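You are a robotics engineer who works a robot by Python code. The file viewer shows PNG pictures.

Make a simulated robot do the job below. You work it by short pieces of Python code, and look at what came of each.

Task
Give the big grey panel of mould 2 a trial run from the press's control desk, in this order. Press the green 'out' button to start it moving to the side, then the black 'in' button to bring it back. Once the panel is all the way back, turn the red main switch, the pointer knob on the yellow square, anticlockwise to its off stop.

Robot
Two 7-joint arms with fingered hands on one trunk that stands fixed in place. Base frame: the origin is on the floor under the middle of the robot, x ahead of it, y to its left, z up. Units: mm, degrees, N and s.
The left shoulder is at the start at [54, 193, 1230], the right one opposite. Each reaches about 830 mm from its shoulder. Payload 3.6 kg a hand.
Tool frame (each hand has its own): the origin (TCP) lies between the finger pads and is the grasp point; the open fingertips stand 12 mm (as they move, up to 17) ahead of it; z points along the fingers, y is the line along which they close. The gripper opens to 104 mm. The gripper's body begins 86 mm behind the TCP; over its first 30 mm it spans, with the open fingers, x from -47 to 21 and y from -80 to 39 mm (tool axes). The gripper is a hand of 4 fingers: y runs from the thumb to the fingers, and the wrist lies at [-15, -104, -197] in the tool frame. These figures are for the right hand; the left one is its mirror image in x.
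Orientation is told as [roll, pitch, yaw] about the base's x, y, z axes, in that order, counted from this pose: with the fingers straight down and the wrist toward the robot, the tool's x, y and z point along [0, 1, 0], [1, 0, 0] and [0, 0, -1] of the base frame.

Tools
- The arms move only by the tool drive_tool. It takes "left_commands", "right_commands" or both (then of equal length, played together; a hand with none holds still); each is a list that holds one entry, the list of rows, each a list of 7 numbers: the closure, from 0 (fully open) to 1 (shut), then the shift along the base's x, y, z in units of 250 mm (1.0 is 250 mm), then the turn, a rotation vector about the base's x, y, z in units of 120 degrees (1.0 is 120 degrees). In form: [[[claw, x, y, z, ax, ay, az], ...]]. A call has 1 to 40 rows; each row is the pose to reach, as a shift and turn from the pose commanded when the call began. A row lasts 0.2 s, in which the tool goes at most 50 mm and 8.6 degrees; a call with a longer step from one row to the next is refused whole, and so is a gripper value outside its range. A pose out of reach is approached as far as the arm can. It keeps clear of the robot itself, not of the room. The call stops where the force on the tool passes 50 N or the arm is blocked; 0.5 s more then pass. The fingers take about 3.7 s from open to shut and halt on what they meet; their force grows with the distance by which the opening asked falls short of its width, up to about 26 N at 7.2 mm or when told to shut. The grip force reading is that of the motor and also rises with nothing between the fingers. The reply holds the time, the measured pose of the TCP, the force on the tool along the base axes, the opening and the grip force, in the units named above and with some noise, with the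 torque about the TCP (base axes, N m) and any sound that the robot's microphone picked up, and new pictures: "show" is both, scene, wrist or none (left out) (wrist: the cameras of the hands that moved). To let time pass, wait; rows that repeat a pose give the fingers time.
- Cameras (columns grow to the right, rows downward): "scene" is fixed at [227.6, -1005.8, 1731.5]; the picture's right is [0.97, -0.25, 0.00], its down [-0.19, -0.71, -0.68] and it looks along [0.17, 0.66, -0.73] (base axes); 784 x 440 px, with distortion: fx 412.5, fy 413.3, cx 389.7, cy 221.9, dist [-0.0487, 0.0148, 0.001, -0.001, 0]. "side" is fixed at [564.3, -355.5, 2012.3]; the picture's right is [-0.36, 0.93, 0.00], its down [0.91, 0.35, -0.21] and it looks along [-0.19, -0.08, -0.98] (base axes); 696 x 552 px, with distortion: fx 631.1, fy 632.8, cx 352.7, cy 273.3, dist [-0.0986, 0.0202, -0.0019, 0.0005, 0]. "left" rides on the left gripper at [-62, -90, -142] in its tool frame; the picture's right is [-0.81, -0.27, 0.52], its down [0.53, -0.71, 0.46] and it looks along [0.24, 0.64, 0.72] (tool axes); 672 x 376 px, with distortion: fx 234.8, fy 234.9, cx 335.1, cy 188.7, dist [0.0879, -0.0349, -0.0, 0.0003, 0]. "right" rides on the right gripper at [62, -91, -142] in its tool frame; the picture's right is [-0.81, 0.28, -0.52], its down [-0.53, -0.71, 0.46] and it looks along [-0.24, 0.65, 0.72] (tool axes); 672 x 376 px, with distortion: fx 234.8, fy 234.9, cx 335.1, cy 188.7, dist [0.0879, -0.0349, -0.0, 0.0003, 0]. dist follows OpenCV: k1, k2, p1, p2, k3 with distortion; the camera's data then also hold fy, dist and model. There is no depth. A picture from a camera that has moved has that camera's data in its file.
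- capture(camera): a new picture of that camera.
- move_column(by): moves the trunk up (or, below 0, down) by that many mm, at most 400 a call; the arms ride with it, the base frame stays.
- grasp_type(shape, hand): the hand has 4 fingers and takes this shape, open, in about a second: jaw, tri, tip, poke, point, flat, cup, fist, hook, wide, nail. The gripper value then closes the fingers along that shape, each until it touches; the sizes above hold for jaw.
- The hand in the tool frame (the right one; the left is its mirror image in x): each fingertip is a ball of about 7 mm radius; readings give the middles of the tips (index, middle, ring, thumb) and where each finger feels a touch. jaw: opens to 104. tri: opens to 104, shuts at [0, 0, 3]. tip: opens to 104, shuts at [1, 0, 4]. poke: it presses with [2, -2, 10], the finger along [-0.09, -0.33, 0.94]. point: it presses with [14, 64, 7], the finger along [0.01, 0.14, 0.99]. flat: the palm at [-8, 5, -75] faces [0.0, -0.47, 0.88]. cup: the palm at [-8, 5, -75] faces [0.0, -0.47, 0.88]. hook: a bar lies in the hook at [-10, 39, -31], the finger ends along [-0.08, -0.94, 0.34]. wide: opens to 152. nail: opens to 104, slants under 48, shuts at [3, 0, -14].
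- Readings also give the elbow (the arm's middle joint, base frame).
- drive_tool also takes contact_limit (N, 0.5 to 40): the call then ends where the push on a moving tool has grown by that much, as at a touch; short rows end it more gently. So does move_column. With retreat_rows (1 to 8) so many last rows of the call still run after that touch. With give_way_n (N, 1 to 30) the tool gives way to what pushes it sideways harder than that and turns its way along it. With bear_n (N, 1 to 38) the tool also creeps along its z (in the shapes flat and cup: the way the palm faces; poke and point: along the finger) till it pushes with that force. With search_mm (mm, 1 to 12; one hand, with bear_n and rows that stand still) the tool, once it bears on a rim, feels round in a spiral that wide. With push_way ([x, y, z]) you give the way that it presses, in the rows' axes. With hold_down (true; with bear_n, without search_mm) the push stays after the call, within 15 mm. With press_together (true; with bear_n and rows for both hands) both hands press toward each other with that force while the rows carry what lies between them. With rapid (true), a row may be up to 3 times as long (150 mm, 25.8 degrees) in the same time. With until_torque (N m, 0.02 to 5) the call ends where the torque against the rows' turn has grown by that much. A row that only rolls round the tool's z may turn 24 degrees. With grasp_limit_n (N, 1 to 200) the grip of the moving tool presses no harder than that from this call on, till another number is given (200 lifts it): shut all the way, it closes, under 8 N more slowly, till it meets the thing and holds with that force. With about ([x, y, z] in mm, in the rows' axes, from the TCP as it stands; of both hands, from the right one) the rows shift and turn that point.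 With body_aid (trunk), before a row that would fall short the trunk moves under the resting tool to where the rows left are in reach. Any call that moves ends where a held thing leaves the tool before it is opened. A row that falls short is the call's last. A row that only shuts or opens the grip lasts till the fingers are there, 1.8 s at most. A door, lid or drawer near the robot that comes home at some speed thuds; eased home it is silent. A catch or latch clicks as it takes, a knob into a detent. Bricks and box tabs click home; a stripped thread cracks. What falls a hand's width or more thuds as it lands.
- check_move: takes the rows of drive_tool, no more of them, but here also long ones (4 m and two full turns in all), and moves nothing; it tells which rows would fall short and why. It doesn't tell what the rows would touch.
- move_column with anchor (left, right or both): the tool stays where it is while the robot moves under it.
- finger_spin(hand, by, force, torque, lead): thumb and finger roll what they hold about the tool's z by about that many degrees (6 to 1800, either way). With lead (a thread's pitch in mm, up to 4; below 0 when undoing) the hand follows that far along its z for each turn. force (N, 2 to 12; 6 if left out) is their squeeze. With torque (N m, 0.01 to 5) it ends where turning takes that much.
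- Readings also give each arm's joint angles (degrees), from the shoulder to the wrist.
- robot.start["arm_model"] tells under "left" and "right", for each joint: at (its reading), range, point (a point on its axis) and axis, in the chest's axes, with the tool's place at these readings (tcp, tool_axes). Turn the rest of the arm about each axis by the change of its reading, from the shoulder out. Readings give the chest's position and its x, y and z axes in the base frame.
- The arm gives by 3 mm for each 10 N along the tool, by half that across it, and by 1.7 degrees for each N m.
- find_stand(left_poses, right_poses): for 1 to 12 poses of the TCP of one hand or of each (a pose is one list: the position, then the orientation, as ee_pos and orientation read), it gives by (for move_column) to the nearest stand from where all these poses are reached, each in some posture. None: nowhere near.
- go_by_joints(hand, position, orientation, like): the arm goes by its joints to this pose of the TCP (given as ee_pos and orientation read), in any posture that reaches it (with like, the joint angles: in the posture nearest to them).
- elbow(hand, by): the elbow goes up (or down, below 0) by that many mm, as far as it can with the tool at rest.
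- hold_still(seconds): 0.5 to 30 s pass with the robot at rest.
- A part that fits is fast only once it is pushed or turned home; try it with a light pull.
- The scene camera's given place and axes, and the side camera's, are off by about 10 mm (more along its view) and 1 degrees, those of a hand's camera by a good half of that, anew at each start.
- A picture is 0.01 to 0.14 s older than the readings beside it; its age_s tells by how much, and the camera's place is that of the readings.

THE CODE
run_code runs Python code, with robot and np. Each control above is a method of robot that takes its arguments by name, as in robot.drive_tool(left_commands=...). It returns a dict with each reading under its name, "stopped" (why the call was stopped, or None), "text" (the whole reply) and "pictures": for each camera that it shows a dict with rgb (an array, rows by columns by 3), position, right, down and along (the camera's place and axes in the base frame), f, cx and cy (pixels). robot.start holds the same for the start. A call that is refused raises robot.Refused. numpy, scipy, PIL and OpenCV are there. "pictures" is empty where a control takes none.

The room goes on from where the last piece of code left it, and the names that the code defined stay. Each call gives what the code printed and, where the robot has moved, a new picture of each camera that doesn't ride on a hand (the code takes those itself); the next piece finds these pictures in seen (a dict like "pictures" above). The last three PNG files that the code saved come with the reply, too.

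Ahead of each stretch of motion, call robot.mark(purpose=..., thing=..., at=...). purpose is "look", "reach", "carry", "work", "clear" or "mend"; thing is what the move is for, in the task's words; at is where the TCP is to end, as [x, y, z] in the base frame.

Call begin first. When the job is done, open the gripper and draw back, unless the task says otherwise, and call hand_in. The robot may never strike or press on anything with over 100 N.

Request:
begin()

```text
The code runs in /workdir/runs/start0.
time_s: 0.0
left_ee_pos: [510.8, -70.1, 1256.5]
left_orientation: [0.0, 0.0, 0.0]
left_contact_force: [-0.7, -0.2, -0.4]
left_moment: [-0.02, -0.01, -0.01]
left_width: 103.5
left_finger_force: 0.1
left_shape: jaw
left_fingertips: [[-6.2, 57.6, 3.2], [11.9, 59.3, 4.5], [27.8, 60.3, 0.2], [-0.3, -59.0, 2.0]]
left_joint angles: [141.0, 9.4, -85.4, 84.1, -98.3, 92.4, -105.8]
left_elbow: [328.6, 216.0, 1384.3]
right_ee_pos: [201.9, -292.6, 1259.4]
right_orientation: [0.1, 0.0, 0.0]
right_contact_force: [0.1, -0.4, -0.4]
right_moment: [0.01, 0.02, 0.0]
right_width: 103.6
right_finger_force: 0.0
right_shape: jaw
right_fingertips: [[5.4, 58.2, 3.2], [-10.5, 58.5, 3.1], [-28.5, 59.2, -0.7], [0.0, -59.1, 1.3]]
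right_joint angles: [108.8, 100.5, -12.5, 140.6, -55.3, 107.0, -129.7]
right_elbow: [5.4, -502.1, 1260.1]
trunk travel left (down, up): [-458.0, 78.0]
chest position: [36.5, -0.4, 1238.4]
chest axes: [[0.9263, 0.0002, -0.3767], [-0.0002, 1.0, 0.0], [0.3767, 0.0001, 0.9263]]
at 0 s; pictures: scene, side
```

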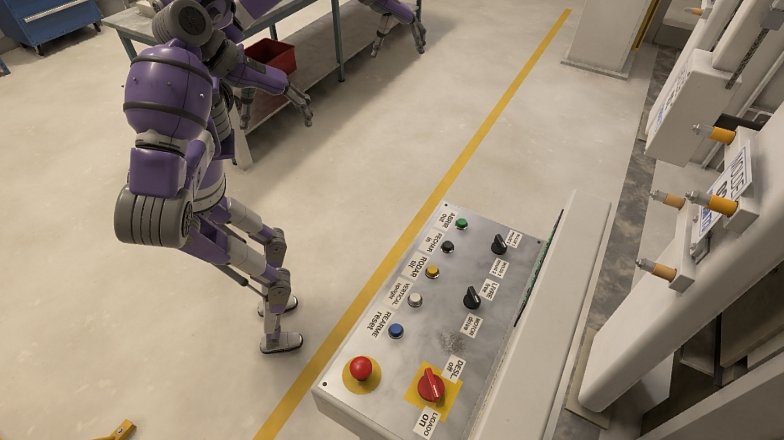

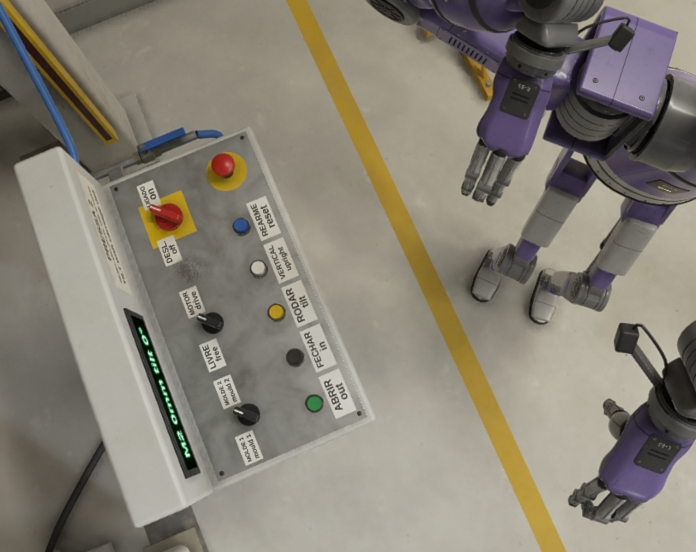

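```python
import numpy as np, cv2
from PIL import Image
S=robot.start
print(S.keys())
for k,v in S['pictures'].items():
    print(k,{a:b for a,b in v.items() if a!='rgb'})
print(S['arm_model'])
def save(p,name,box=None,z=3):
    im=Image.fromarray(p['rgb'])
    if box: im=im.crop(box)
    im=im.resize((int(im.width*z),int(im.height*z)),Image.BICUBIC); im.save(name)
sc=robot.capture(camera='scene'); sd=robot.capture(camera='side')
print(sc.keys())
sc=sc['pictures']['scene']; sd=sd['pictures']['side']
save(sc,'a.png',(300,180,620,440),4)
save(sd,'b.png',(80,110,400,510),3.5)
save(sc,'c.png',None,2)
```

```text
dict_keys(['stopped', 'text', 'time_s', 'left_ee_pos', 'left_orientation', 'left_contact_force', 'left_moment', 'left_width', 'left_finger_force', 'left_shape', 'left_fingertips', 'left_joint angles', 'left_elbow', 'right_ee_pos', 'right_orientation', 'right_contact_force', 'right_moment', 'right_width', 'right_finger_force', 'right_shape', 'right_fingertips', 'right_joint angles', 'right_elbow', 'trunk travel left (down, up)', 'chest position', 'chest axes', 'pictures', 'arm_model'])
scene {'position': array([  227.6, -1005.8,  1731.5]), 'right': array([ 0.9674, -0.2531,  0.    ]), 'down': array([-0.1859, -0.7106, -0.6786]), 'along': array([ 0.1718,  0.6565, -0.7345]), 'f': 412.5, 'cx': 389.7, 'cy': 221.9, 'fy': 413.3, 'dist': array([-0.0487,  0.0148,  0.001 , -0.001 ,  0.    ]), 'model': 'radial', 'age_s': 0.075}
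right {'position': array([ 112.5, -231. , 1402.8]), 'right': array([ 0.2743, -0.8114,  0.5161]), 'down': array([-0.7132, -0.5317, -0.4568]), 'along': array([ 0.645 , -0.2429, -0.7246]), 'f': 234.8, 'cx': 335.1, 'cy': 188.7, 'fy': 234.9, 'dist': array([ 0.0879, -0.0349, -0.    ,  0.0003,  0.    ]), 'model': 'radial', 'age_s': 0.042}
left {'position': array([ 419.4, -131.8, 1397.5]), 'right': array([-0.2744, -0.8109, -0.517 ]), 'down': array([-0.7139,  0.5319, -0.4554]), 'along': array([ 0.6443,  0.2441, -0.7249]), 'f': 234.8, 'cx': 335.1, 'cy': 188.7, 'fy': 234.9, 'dist': array([ 0.0879, -0.0349, -0.    ,  0.0003,  0.    ]), 'model': 'radial', 'age_s': 0.03}
side {'position': array([ 564.3, -355.5, 2012.3]), 'right': array([-0.3621,  0.9322,  0.    ]), 'down': array([ 0.9118,  0.3542, -0.2079]), 'along': array([-0.1938, -0.0753, -0.9782]), 'f': 631.1, 'cx': 352.7, 'cy': 273.3, 'fy': 632.8, 'dist': array([-0.0986,  0.0202, -0.0019,  0.0005,  0.    ]), 'model': 'radial', 'age_s': 0.104}
{'left': {'at': [141.05, 9.41, -85.41, 84.13, -98.26, 92.42, -105.75], 'range': [[-66.0, 170.0], [-23.0, 147.0], [-147.0, 147.0], [2.0, 144.0], [-164.0, 164.0], [-115.0, 115.0], [-172.0, 172.0]], 'point': [[20.0, 124.6, 0.0], [20.0, 192.6, 0.0], [78.0, 207.9, 71.8], [214.7, 214.9, 244.5], [242.1, 134.0, 289.7], [262.4, -54.3, 339.6], [309.6, -54.3, 311.3]], 'axis': [[0.0, -1.0, 0.0], [-0.7776, 0.0, 0.6287], [-0.6202, -0.1635, -0.7672], [0.7834, -0.0789, -0.6165], [-0.1035, 0.9615, -0.2546], [0.494, 0.2719, 0.8259], [-0.8581, -0.0002, 0.5134]], 'slides': [False, False, False, False, False, False, False], 'tcp': [433.4, -69.3, 196.1], 'tool_axes': [[-0.0004, 1.0, -0.0002], [0.9265, 0.0005, 0.3764], [0.3764, -0.0001, -0.9265]]}, 'right': {'at': [108.79, 100.52, -12.46, 140.59, -55.28, 106.99, -129.71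], 'range': [[-66.0, 170.0], [-23.0, 147.0], [-147.0, 147.0], [2.0, 144.0], [-164.0, 164.0], [-115.0, 115.0], [-172.0, 172.0]], 'point': [[20.0, -124.6, 0.0], [20.0, -192.6, 0.0], [3.8, -284.6, -5.5], [-37.3, -500.5, 10.6], [-37.4, -451.9, 94.1], [-25.3, -308.0, 226.5], [21.9, -307.9, 198.3]], 'axis': [[0.0, -1.0, 0.0], [0.3221, 0.0, -0.9467], [-0.1729, -0.9832, -0.0588], [-0.9784, 0.1783, -0.1049], [0.0614, 0.7346, 0.6757], [-0.3948, 0.6397, -0.6595], [0.8588, 0.0017, -0.5124]], 'slides': [False, False, False, False, False, False, False], 'tcp': [145.8, -292.6, 83.3], 'tool_axes': [[-0.0009, 1.0, 0.0018], [0.926, 0.0002, 0.3775], [0.3775, 0.002, -0.926]]}}
dict_keys(['stopped', 'text', 'taken', 'pictures'])
at 0 s; pictures: a.png, b.png, c.png
```

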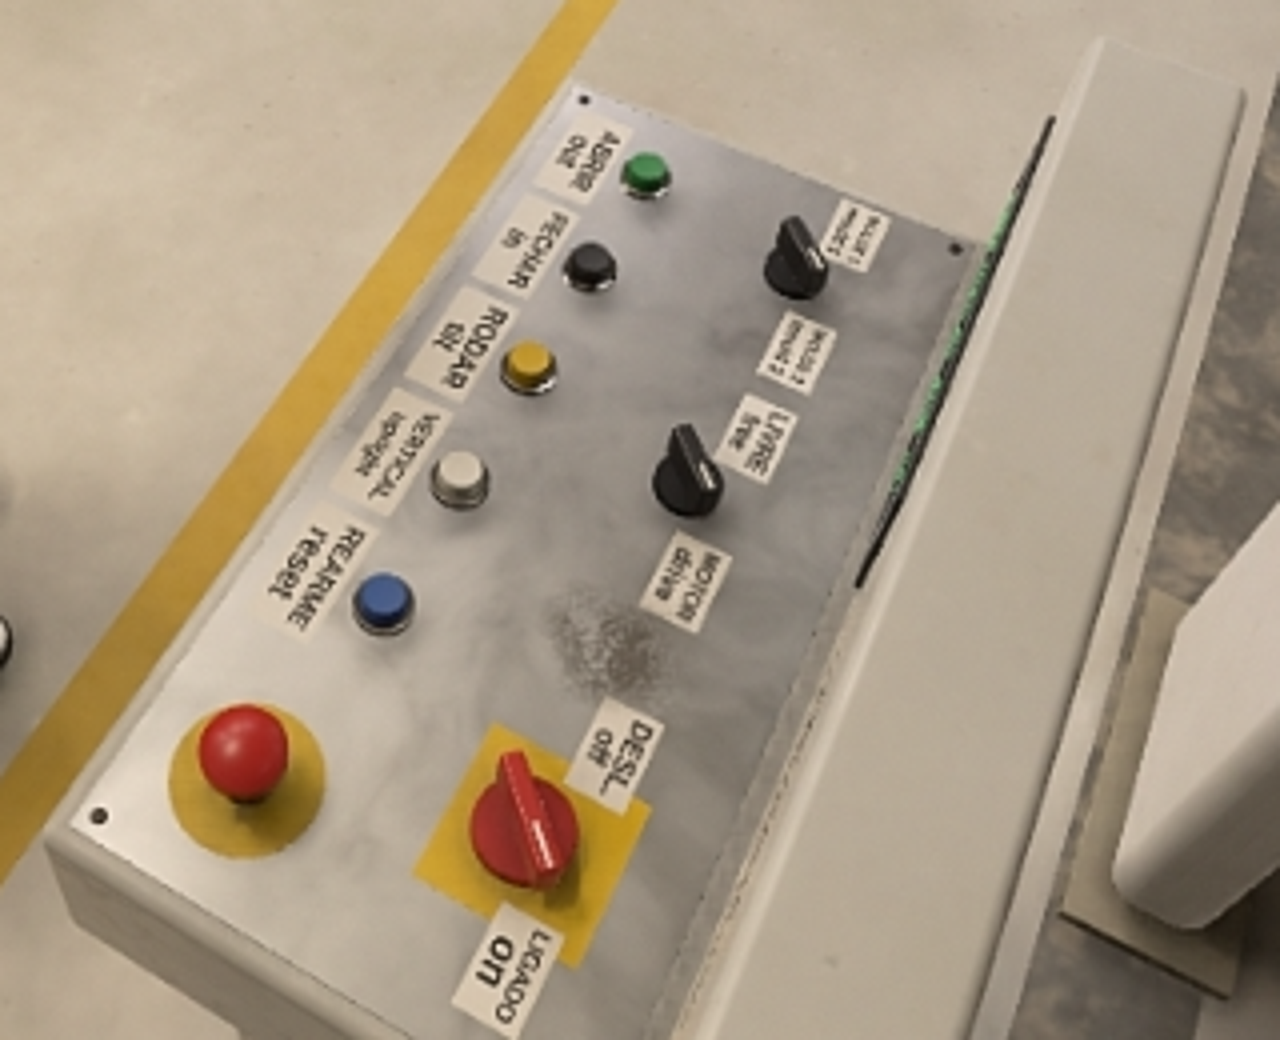

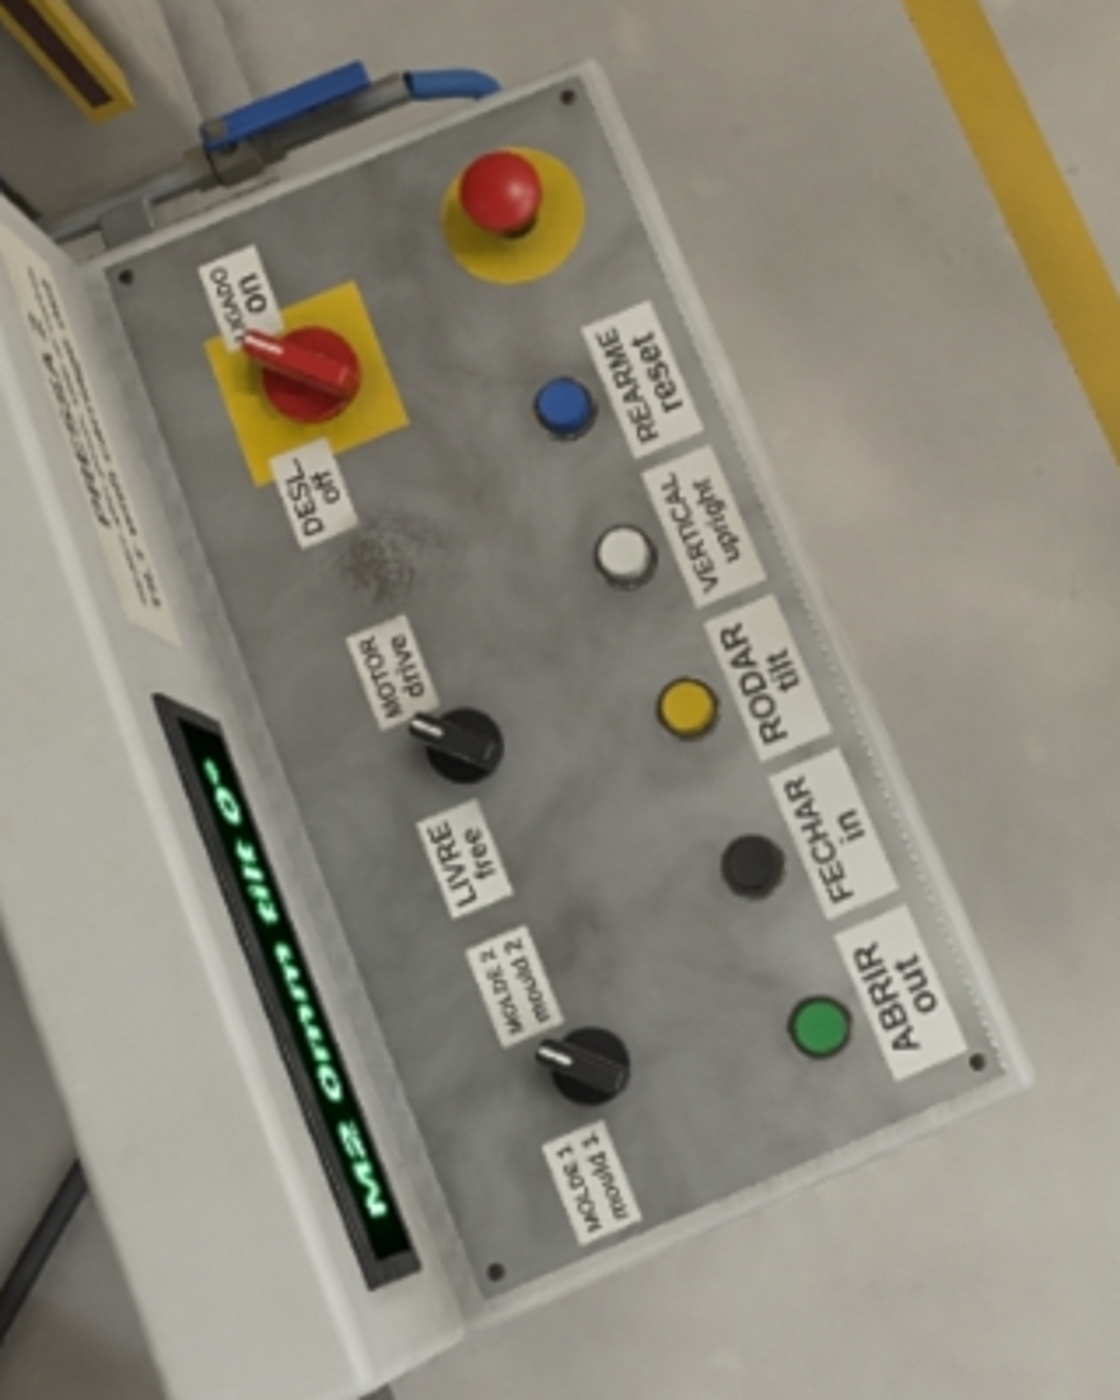

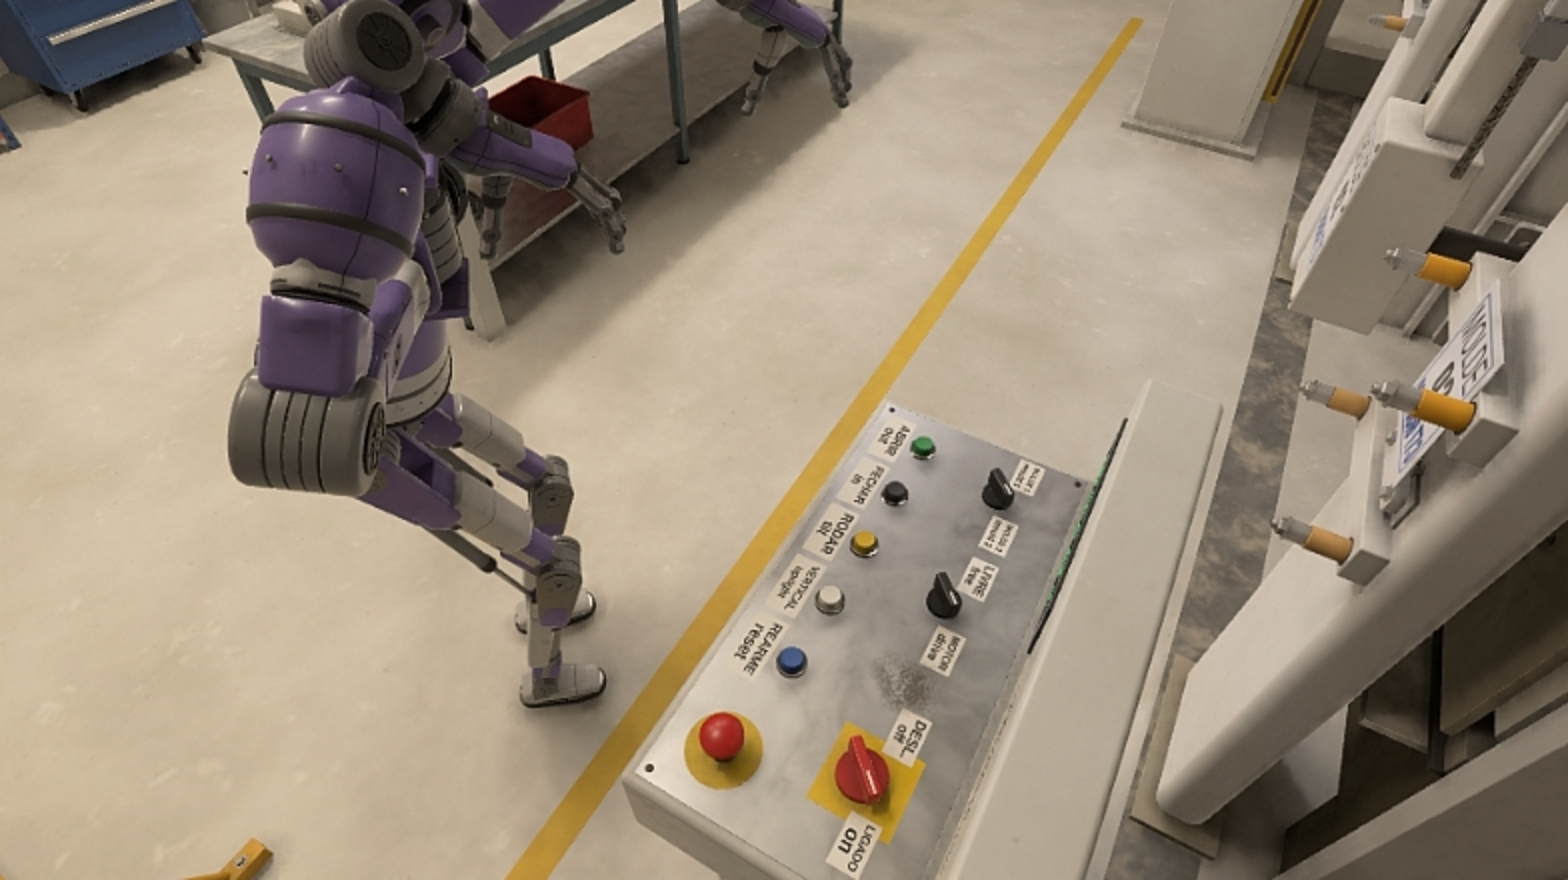

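```python
def ray(p,uv):
    K=np.array([[p['f'],0,p['cx']],[0,p['fy'],p['cy']],[0,0,1.]])
    n=cv2.undistortPointsIter(np.array([[uv]],float),K,np.array(p['dist'],float),None,None,(3,100,1e-9))[0,0]
    d=n[0]*np.array(p['right'])+n[1]*np.array(p['down'])+np.array(p['along'])
    return np.array(p['position'],float),d/np.linalg.norm(d)
def proj(p,X):
    X=np.atleast_2d(X)-p['position']
    c=np.stack([X@p['right'],X@p['down'],X@p['along']],1)
    K=np.array([[p['f'],0,p['cx']],[0,p['fy'],p['cy']],[0,0,1.]])
    return cv2.projectPoints(c,np.zeros(3),np.zeros(3),K,np.array(p['dist'],float))[0][:,0]
def tri(*obs):
    A=np.zeros((3,3));b=np.zeros(3);rs=[ray(p,uv) for p,uv in obs]
    for o,d in rs:
        M=np.eye(3)-np.outer(d,d);A+=M;b+=M@o
    X=np.linalg.solve(A,b)
    return X,[float(np.linalg.norm(np.cross(X-o,d))) for o,d in rs]
fa=lambda u,v:(300+(u+.5)/4-.5,180+(v+.5)/4-.5)
fb=lambda u,v:(80+(u+.5)/3.5-.5,110+(v+.5)/3.5-.5)
pts={'green':((647,168),(820,1026)),'black':((591,260),(752,866)),'yellow':((530,359),(687,707)),'white':((460,469),(623,552)),'blue':((383,594),(563,403)),
'estop':((244,749),(500,192)),'s1':((584,100),(977,1061)),'s2':((956,248),(496,1272)),'s3':((99,816),(567,97)),
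'y1':((493,723),(409,425)),'y2':((414,874),(353,281)),'y3':((575,969),(205,343)),'y4':((651,807),(257,487)),'ptr':((548,872),(247,338))}
W={}
for k,(a,b) in pts.items():
    X,e=tri((sc,fa(*a)),(sd,fb(*b)));W[k]=X;print(k,X.round(1),np.round(e,1))
P=np.array([W[k] for k in ['s1','s2','s3','y1','y2','y3','y4']]);c=P.mean(0);u,s,vt=np.linalg.svd(P-c);n=vt[2]*np.sign(vt[2][2]);print(n,s)
for k in W: print(k,round((W[k]-c)@n,1))
save(S['pictures']['right'],'a.png',None,2);save(S['pictures']['left'],'b.png',None,2)
```

```text
green [ 570.8 -409.5 1012.2] [10.6 10.6]
black [ 515.6 -465.1 1008.3] [10.7 10.7]
yellow [ 459.6 -521.  1007.1] [10.1 10.1]
white [ 402.9 -577.4 1006.4] [10.1 10.1]
blue [ 346.3 -633.7 1003.1] [9.7 9.7]
estop [ 264.  -700.1 1019.6] [9.6 9.6]
s1 [ 558.7 -338.4 1003.2] [11.6 11.6]
s2 [ 726.1 -504.3 1001.7] [8.9 8.9]
s3 [ 195.7 -700.7  987.7] [10.1 10.1]
y1 [ 380.9 -703.4  987.8] [9.4 9.4]
y2 [ 324.8 -760.7  987.4] [8.2 8.2]
y3 [ 380.5 -816.6  986. ] [8. 8.]
y4 [ 437.2 -759.9  988.3] [8.3 8.3]
ptr [ 376.3 -784.4 1017.4] [8. 8.]
[-0.0149555  -0.031371    0.99939591] [540.87599883 242.01277106   2.19001947]
green 10.6
black 9.3
yellow 10.7
white 12.6
blue 11.9
estop 31.7
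s1 -0.4
s2 0.8
s3 0.9
y1 -1.7
y2 0.5
y3 0.1
y4 -0.2
ptr 30.5
at 0 s; pictures: a.png, b.png
```

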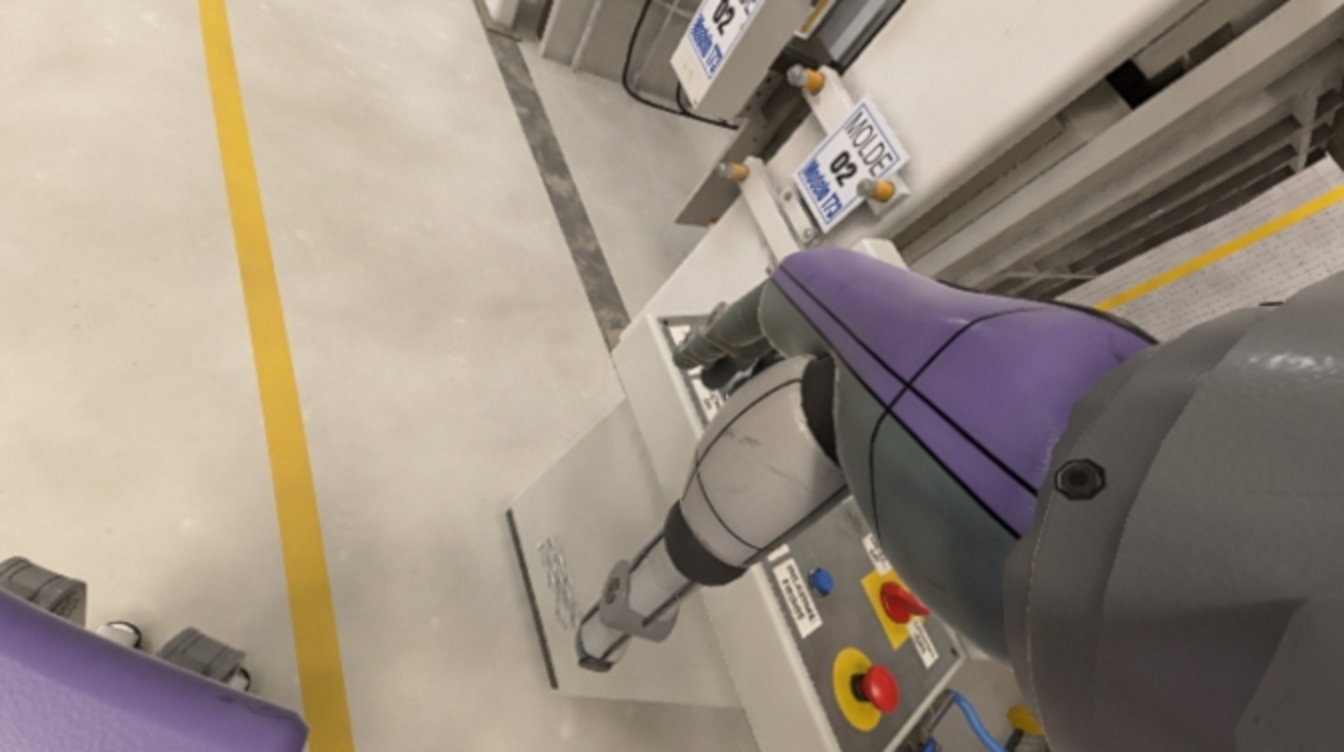

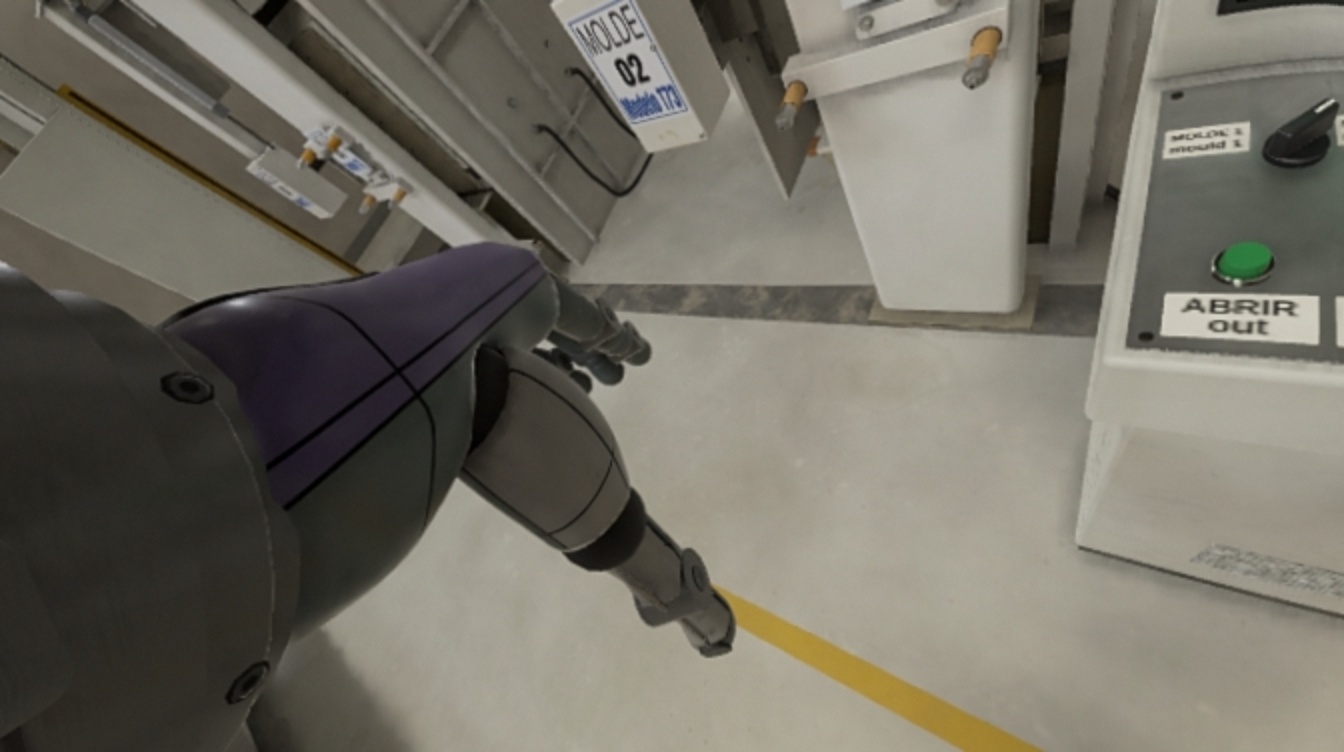

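```python
from scipy.spatial.transform import Rotation as Rot
from PIL import ImageDraw
R0=np.array([[0,1,0],[1,0,0],[0,0,-1.]]).T
def Rtool(o): return Rot.from_euler('xyz',o,degrees=True).as_matrix()@R0
def ori(R): return Rot.from_matrix(R@R0.T).as_euler('xyz',degrees=True)
def tips(r,h): return np.array(r[h+'_ee_pos'])+np.array(r[h+'_fingertips'])@Rtool(r[h+'_orientation']).T
def crop(p,box,z,marks=None):
    im=Image.fromarray(p['rgb']).crop(box); im=im.resize((int(im.width*z),int(im.height*z)),Image.BICUBIC)
    if marks is not None:
        d=ImageDraw.Draw(im)
        for u,v in proj(p,marks):
            x=(u-box[0]+.5)*z-.5;y=(v-box[1]+.5)*z-.5
            d.ellipse((x-2,y-2,x+2,y+2),fill=(0,255,255))
    return im
def sheet(ims,name,cols=2):
    w=max(i.width for i in ims);h=max(i.height for i in ims);rows=-(-len(ims)//cols)
    o=Image.new('RGB',(w*cols,h*rows))
    for k,i in enumerate(ims): o.paste(i,((k%cols)*w,(k//cols)*h))
    o.save(name)
TR=tips(S,'right');TL=tips(S,'left')
print(proj(sc,TR),proj(sc,TL),proj(sd,TR),proj(sd,TL))
sheet([crop(sc,(230,70,330,145),7,TR),crop(sc,(350,0,450,75),7,TL),crop(sd,(440,140,540,215),7,TR),crop(sd,(540,385,680,525),4.5,TL)],'a.png')
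cr=S['pictures']['right'];cl=S['pictures']['left']
A=np.array(list(W.values()))
crop(cr,(370,250,500,376),8,A).save('b.png')
crop(cl,(540,20,672,200),6,A).save('c.png')
```

```text
[[314.89841027 125.2601105 ]
 [316.09445703 129.63894614]
 [317.43421368 133.14067188]
 [255.41558776 134.99405973]] [[427.49988687  61.52156019]
 [425.8463463   58.72052619]
 [424.36917268  54.28575364]
 [381.53369384  65.45076541]] [[490.23463184 197.08588298]
 [478.32967457 192.88945841]
 [465.26980483 187.41134907]
 [514.53869143 115.53023634]] [[573.69318014 495.89930187]
 [587.17422334 502.51773021]
 [600.84685699 508.58826095]
 [608.21188173 403.36235834]]
at 0 s; pictures: a.png, b.png, c.png
```

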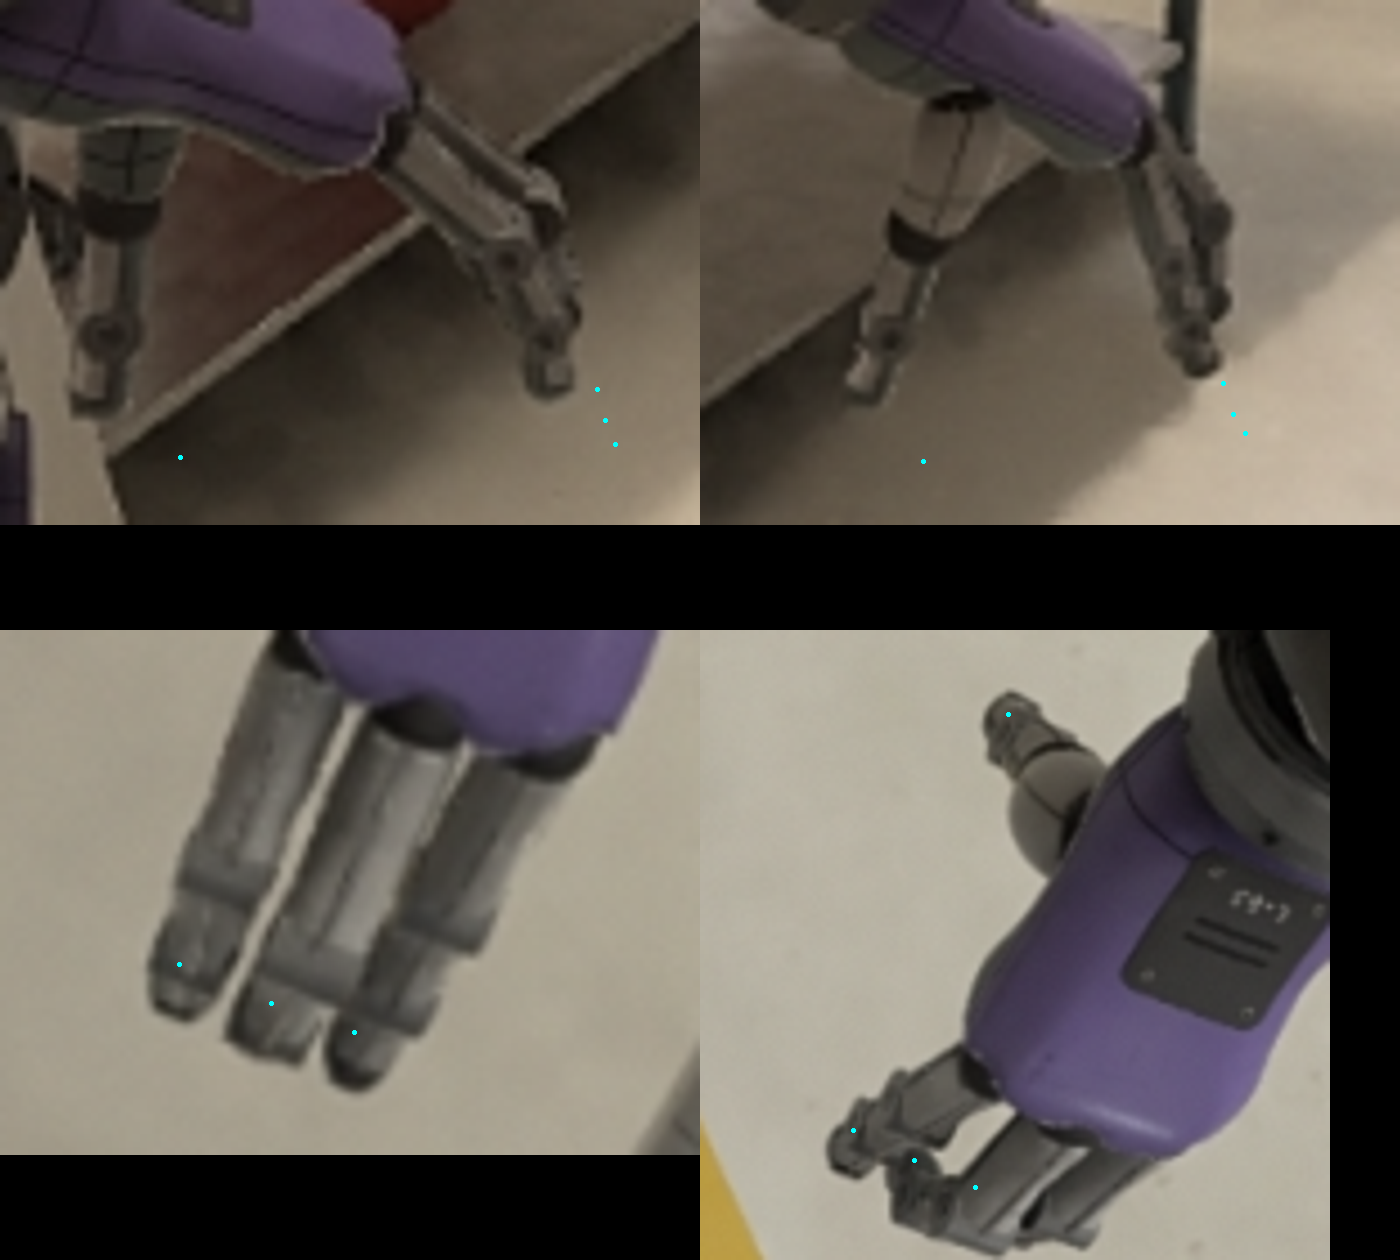

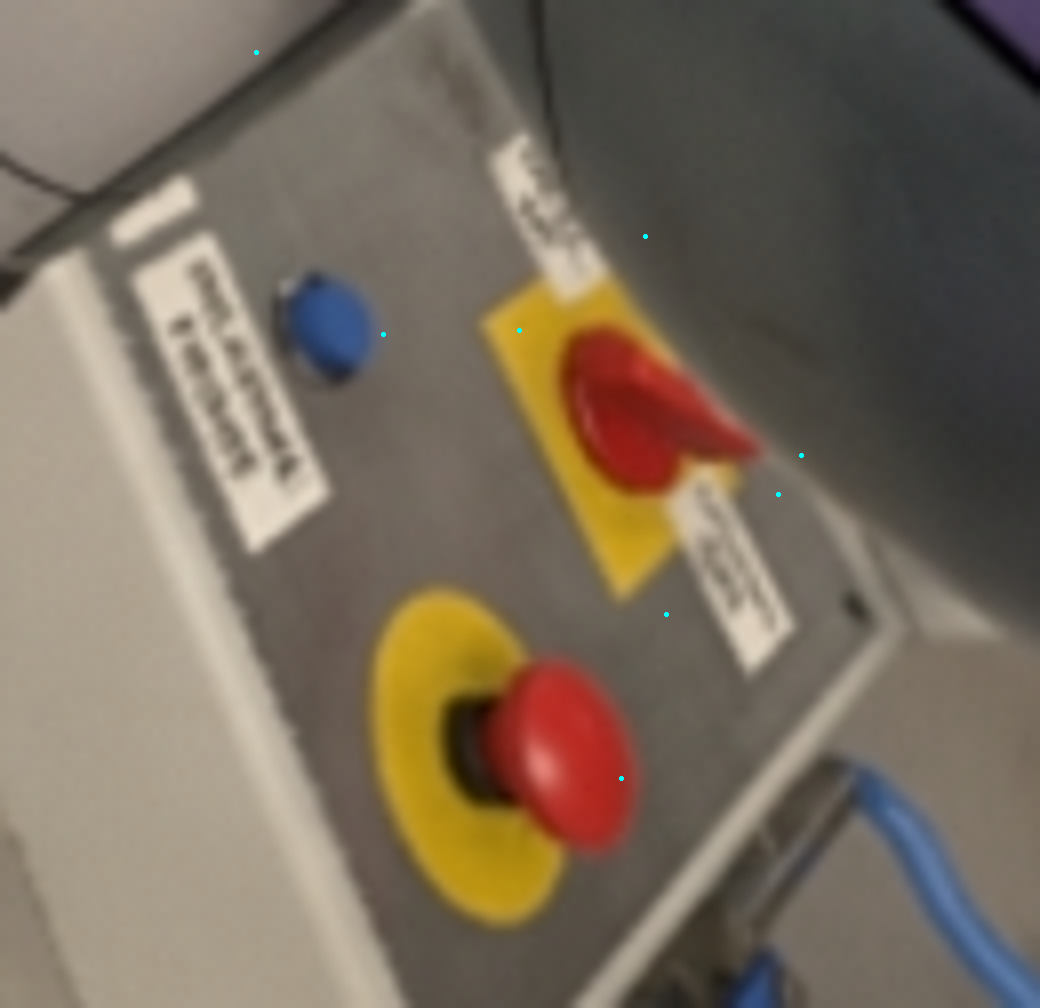

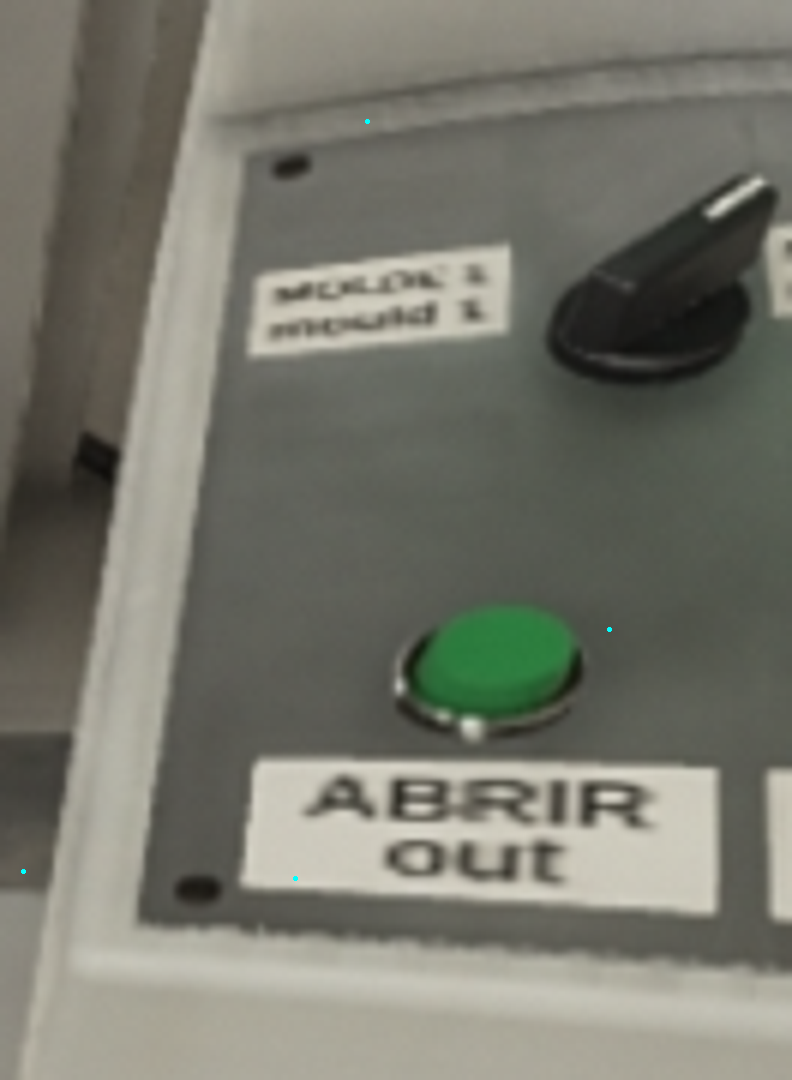

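```python
from scipy.optimize import least_squares
def F(box,z,off=(0,0)): return lambda u,v:(box[0]+(u-off[0]+.5)/z-.5,box[1]+(v-off[1]+.5)/z-.5)
obs=[] # (camname,pic,key or X,uv,sigma)
for k,(a,b) in pts.items():
    sg=1.5 if k in('ptr','estop') else .5
    obs+= [('scene',sc,k,fa(*a),sg),('side',sd,k,fb(*b),sg)]
obs.append(('side',sd,'s4',fb(125,276),.5))
f=F((370,250),8)
for k,uv,sg in [('blue',(335,322),.6),('y1',(481,323),.6),('y2',(622,604),.6),('s4',(854,607),.5),('estop',(568,757),1.5)]: obs.append(('right',cr,k,f(*uv),sg))
f=F((540,20),6)
for k,uv,sg in [('green',(510,645),.6),('s1',(198,889),.5),('s2',(291,166),.5)]: obs.append(('left',cl,k,f(*uv),sg))
f=F((230,70),7); obs+=[('scene',sc,TR[2],f(549,375),1),('scene',sc,TR[3],f(97,393),1)]
f=F((350,0),7,(700,0)); obs+=[('scene',sc,TL[0],f(1203,357),1),('scene',sc,TL[3],f(866,385),1)]
f=F((440,140),7,(0,630)); obs+=[('side',sd,TR[0],f(356,1058),1.2),('side',sd,TR[1],f(268,1028),1.2),('side',sd,TR[2],f(182,988),1.2)]
f=F((540,385),4.5,(700,630)); obs+=[('side',sd,TL[0],f(850,1153),1.5),('side',sd,TL[3],f(1005,738),2)]
cams=['scene','side','right','left']
def corr(p,c):
    B=np.stack([p['right'],p['down'],p['along']],1)
    B2=B@Rot.from_rotvec(np.radians(c[3:])).as_matrix()
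    q=dict(p);q['position']=np.array(p['position'])+B@c[:3];q['right'],q['down'],q['along']=B2.T
    return q
def BA(flat=None,verbose=True):
    keys=sorted({o[2] for o in obs if isinstance(o[2],str)})
    x0=np.r_[np.zeros(24),np.concatenate([W.get(k,np.array([400,-700,990.])) for k in keys])]
    def res(x):
        C={c:x[6*i:6*i+6] for i,c in enumerate(cams)};P={k:x[24+3*i:27+3*i] for i,k in enumerate(keys)}
        r=[]
        for c,p,k,uv,sg in obs:
            X=P[k] if isinstance(k,str) else k
            r+=list((proj(corr(p,C[c]),X)[0]-uv)/sg)
        for c in cams:
            s=np.array([8,8,14,.8,.8,.8])*(1 if c in('scene','side') else .55)
            r+=list(C[c]/s)
        if flat:
            for grp in flat:
                z=np.array([P[k][2] for k in grp]); r+=list((z-z.mean())/.5)
        return np.array(r)
    s=least_squares(res,x0);x=s.x
    cov=np.linalg.inv(s.jac.T@s.jac);sd_=np.sqrt(np.diag(cov))
    C={c:x[6*i:6*i+6] for i,c in enumerate(cams)};P={k:x[24+3*i:27+3*i] for i,k in enumerate(keys)}
    if verbose:
        print('cost',s.cost,len(s.fun)-len(x))
        for c in cams: print(c,C[c].round(2))
        for i,k in enumerate(keys): print(k,P[k].round(1),sd_[24+3*i:27+3*i].round(1))
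    return C,P
C,P=BA()
FL=[['s1','s2','s3','s4'],['green','black','yellow','white','blue'],['y1','y2','y3','y4']]
C,P=BA(FL)
sheet([crop(corr(cr,C['right']),(260,130,420,350),4,TR),crop(corr(cl,C['left']),(240,130,400,350),4,TL)],'a.png')
```

```text
cost 8.350210142755849 47
scene [ 5.2   2.73 16.52 -0.86  0.69  0.14]
side [-3.11 -4.83  3.47 -0.07  0.3  -0.24]
right [ 3.2   1.23 -1.29 -0.11  0.3  -0.17]
left [ 3.59  3.37 -6.74 -0.14  0.35  0.2 ]
black [ 519.7 -470.3  989.8] [1.8 2.  3.4]
blue [ 349.7 -638.7  991.1] [1.9 2.6 3.6]
estop [ 267.3 -704.6 1010.1] [2.4 3.3 4.6]
green [ 575.4 -414.5  992.5] [1.8 1.9 3.3]
ptr [ 379.  -789.1 1009.1] [2.8 3.6 5.9]
s1 [ 564.4 -341.4  979.4] [1.8 1.9 3.3]
s2 [ 732.5 -509.8  979.8] [2.5 2.3 3.9]
s3 [ 199.7 -704.8  979.1] [2.1 3.  4.3]
s4 [ 366.8 -873.9  978. ] [2.4 4.2 4.9]
white [ 406.1 -582.9  992.8] [1.8 2.4 3.5]
y1 [ 383.9 -708.8  977.8] [2.  2.9 3.9]
y2 [ 327.6 -765.4  978.8] [2.1 3.2 4.1]
y3 [ 383.2 -821.1  977.6] [2.3 3.4 4.5]
y4 [ 439.9 -765.2  978.1] [2.2 3.1 4.2]
yellow [ 463.  -526.5  991.2] [1.8 2.2 3.4]
cost 9.622753696743827 60
scene [ 5.62  2.41 16.25 -0.89  0.66  0.15]
side [-2.65 -4.64  3.22 -0.05  0.27 -0.24]
right [ 3.17  1.31 -1.57 -0.09  0.33 -0.19]
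left [ 3.94  3.44 -6.38 -0.15  0.34  0.2 ]
black [ 519.7 -470.6  991.5] [1.7 1.9 2.9]
blue [ 349.7 -638.9  991.6] [1.8 2.5 2.9]
estop [ 267.3 -704.8 1010.4] [2.4 3.2 4.2]
green [ 575.5 -414.6  991.7] [1.7 1.8 2.9]
ptr [ 379.1 -789.3 1009.4] [2.7 3.5 5.6]
s1 [ 564.4 -341.4  979.1] [1.6 1.8 3.2]
s2 [ 732.7 -510.   979.2] [2.5 2.2 3.2]
s3 [ 199.7 -705.1  979.2] [2.1 2.9 3.2]
s4 [ 366.9 -873.8  979.1] [2.3 4.  3.3]
white [ 406.1 -583.1  991.7] [1.7 2.2 2.9]
y1 [ 383.9 -709.   978.4] [1.9 2.8 3.4]
y2 [ 327.7 -765.8  978.6] [2.  3.1 3.4]
y3 [ 383.2 -821.4  978.4] [2.2 3.3 3.4]
y4 [ 439.9 -765.4  978.5] [2.2 3.1 3.4]
yellow [ 463.  -526.8  991.6] [1.7 2.1 2.9]
at 0 s; pictures: a.png
```

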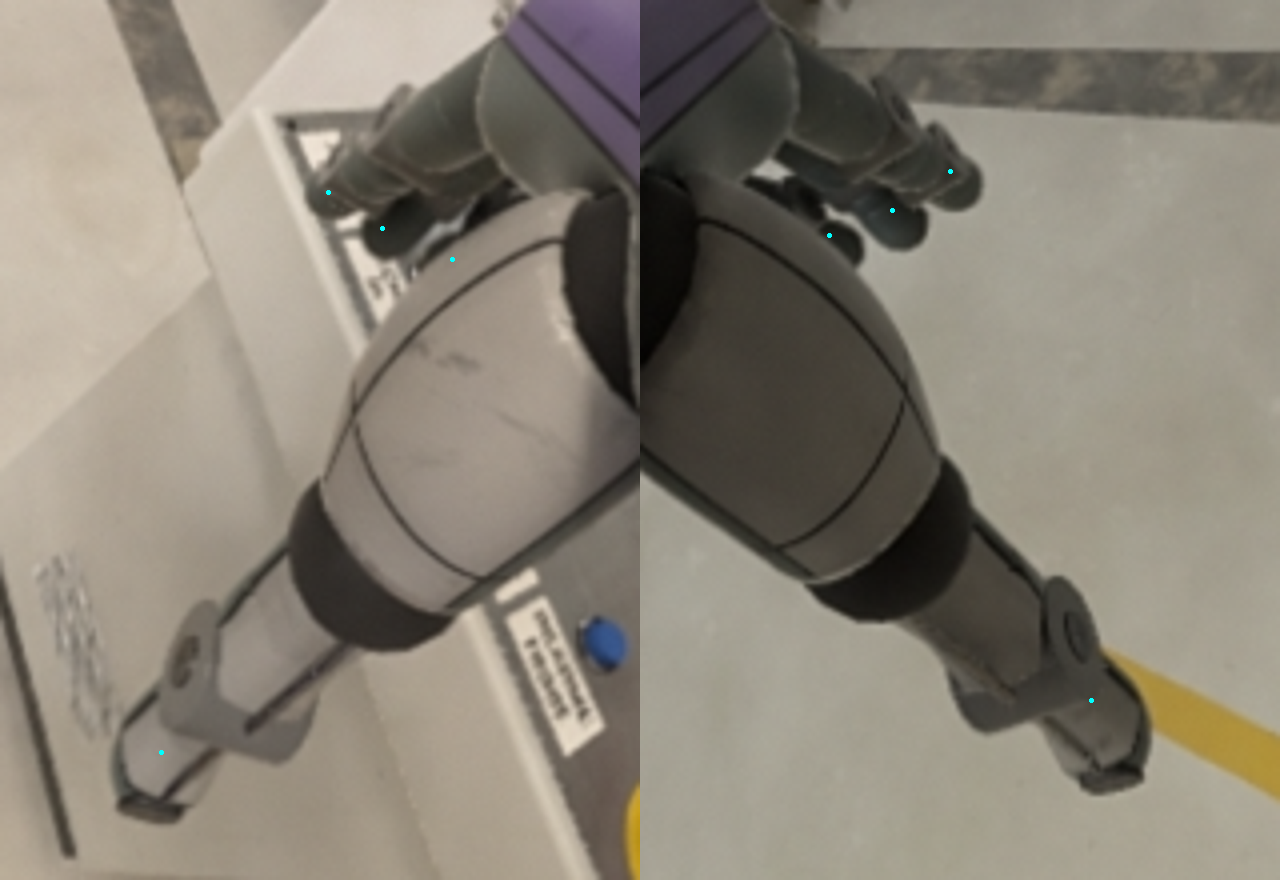

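```python
def avg(cam,n=6):
    ps=[robot.capture(camera=cam)['pictures'][cam] for _ in range(n)]
    p=dict(ps[-1]);p['rgb']=np.mean([q['rgb'] for q in ps],0).round().astype(np.uint8);return p
sca=avg('scene');sda=avg('side')
sheet([crop(sca,(400,355,470,425),10),crop(sda,(135,180,205,250),10)],'a.png')
csc=corr(sc,C['scene']);csd=corr(sd,C['side'])
print('top front corner',tri((csc,fa(1100,38)),(csd,(137,526))))
K=np.array([383.7,-765.4,1003])
for yaws in ([0],[45],[90],[-180],[-135],[-90],[0,45,90],[-180,-135,-90],[-123,-78,-33]):
    try:
        r=robot.find_stand(right_poses=[list(K)+[0,0,y] for y in yaws]);print(yaws,r['text'])
    except Exception as e: print(yaws,e)
print(robot.find_stand(right_poses=[[575,-414,1000,0,0,-30],[520,-470,1000,0,0,-30]])['text'])
```

```text
top front corner (array([ 775.46237558, -540.52623337, 1169.27666834]), [31.457149919223202, 31.457149919223152])
[0] by: None
[45] by: None
[90] by: None
[-180] by: None
[-135] by: None
[-90] by: -100.0
[0, 45, 90] by: None
[-180, -135, -90] by: None
[-123, -78, -33] by: None
by: 0.0
at 0 s; pictures: scene, side, a.png
```

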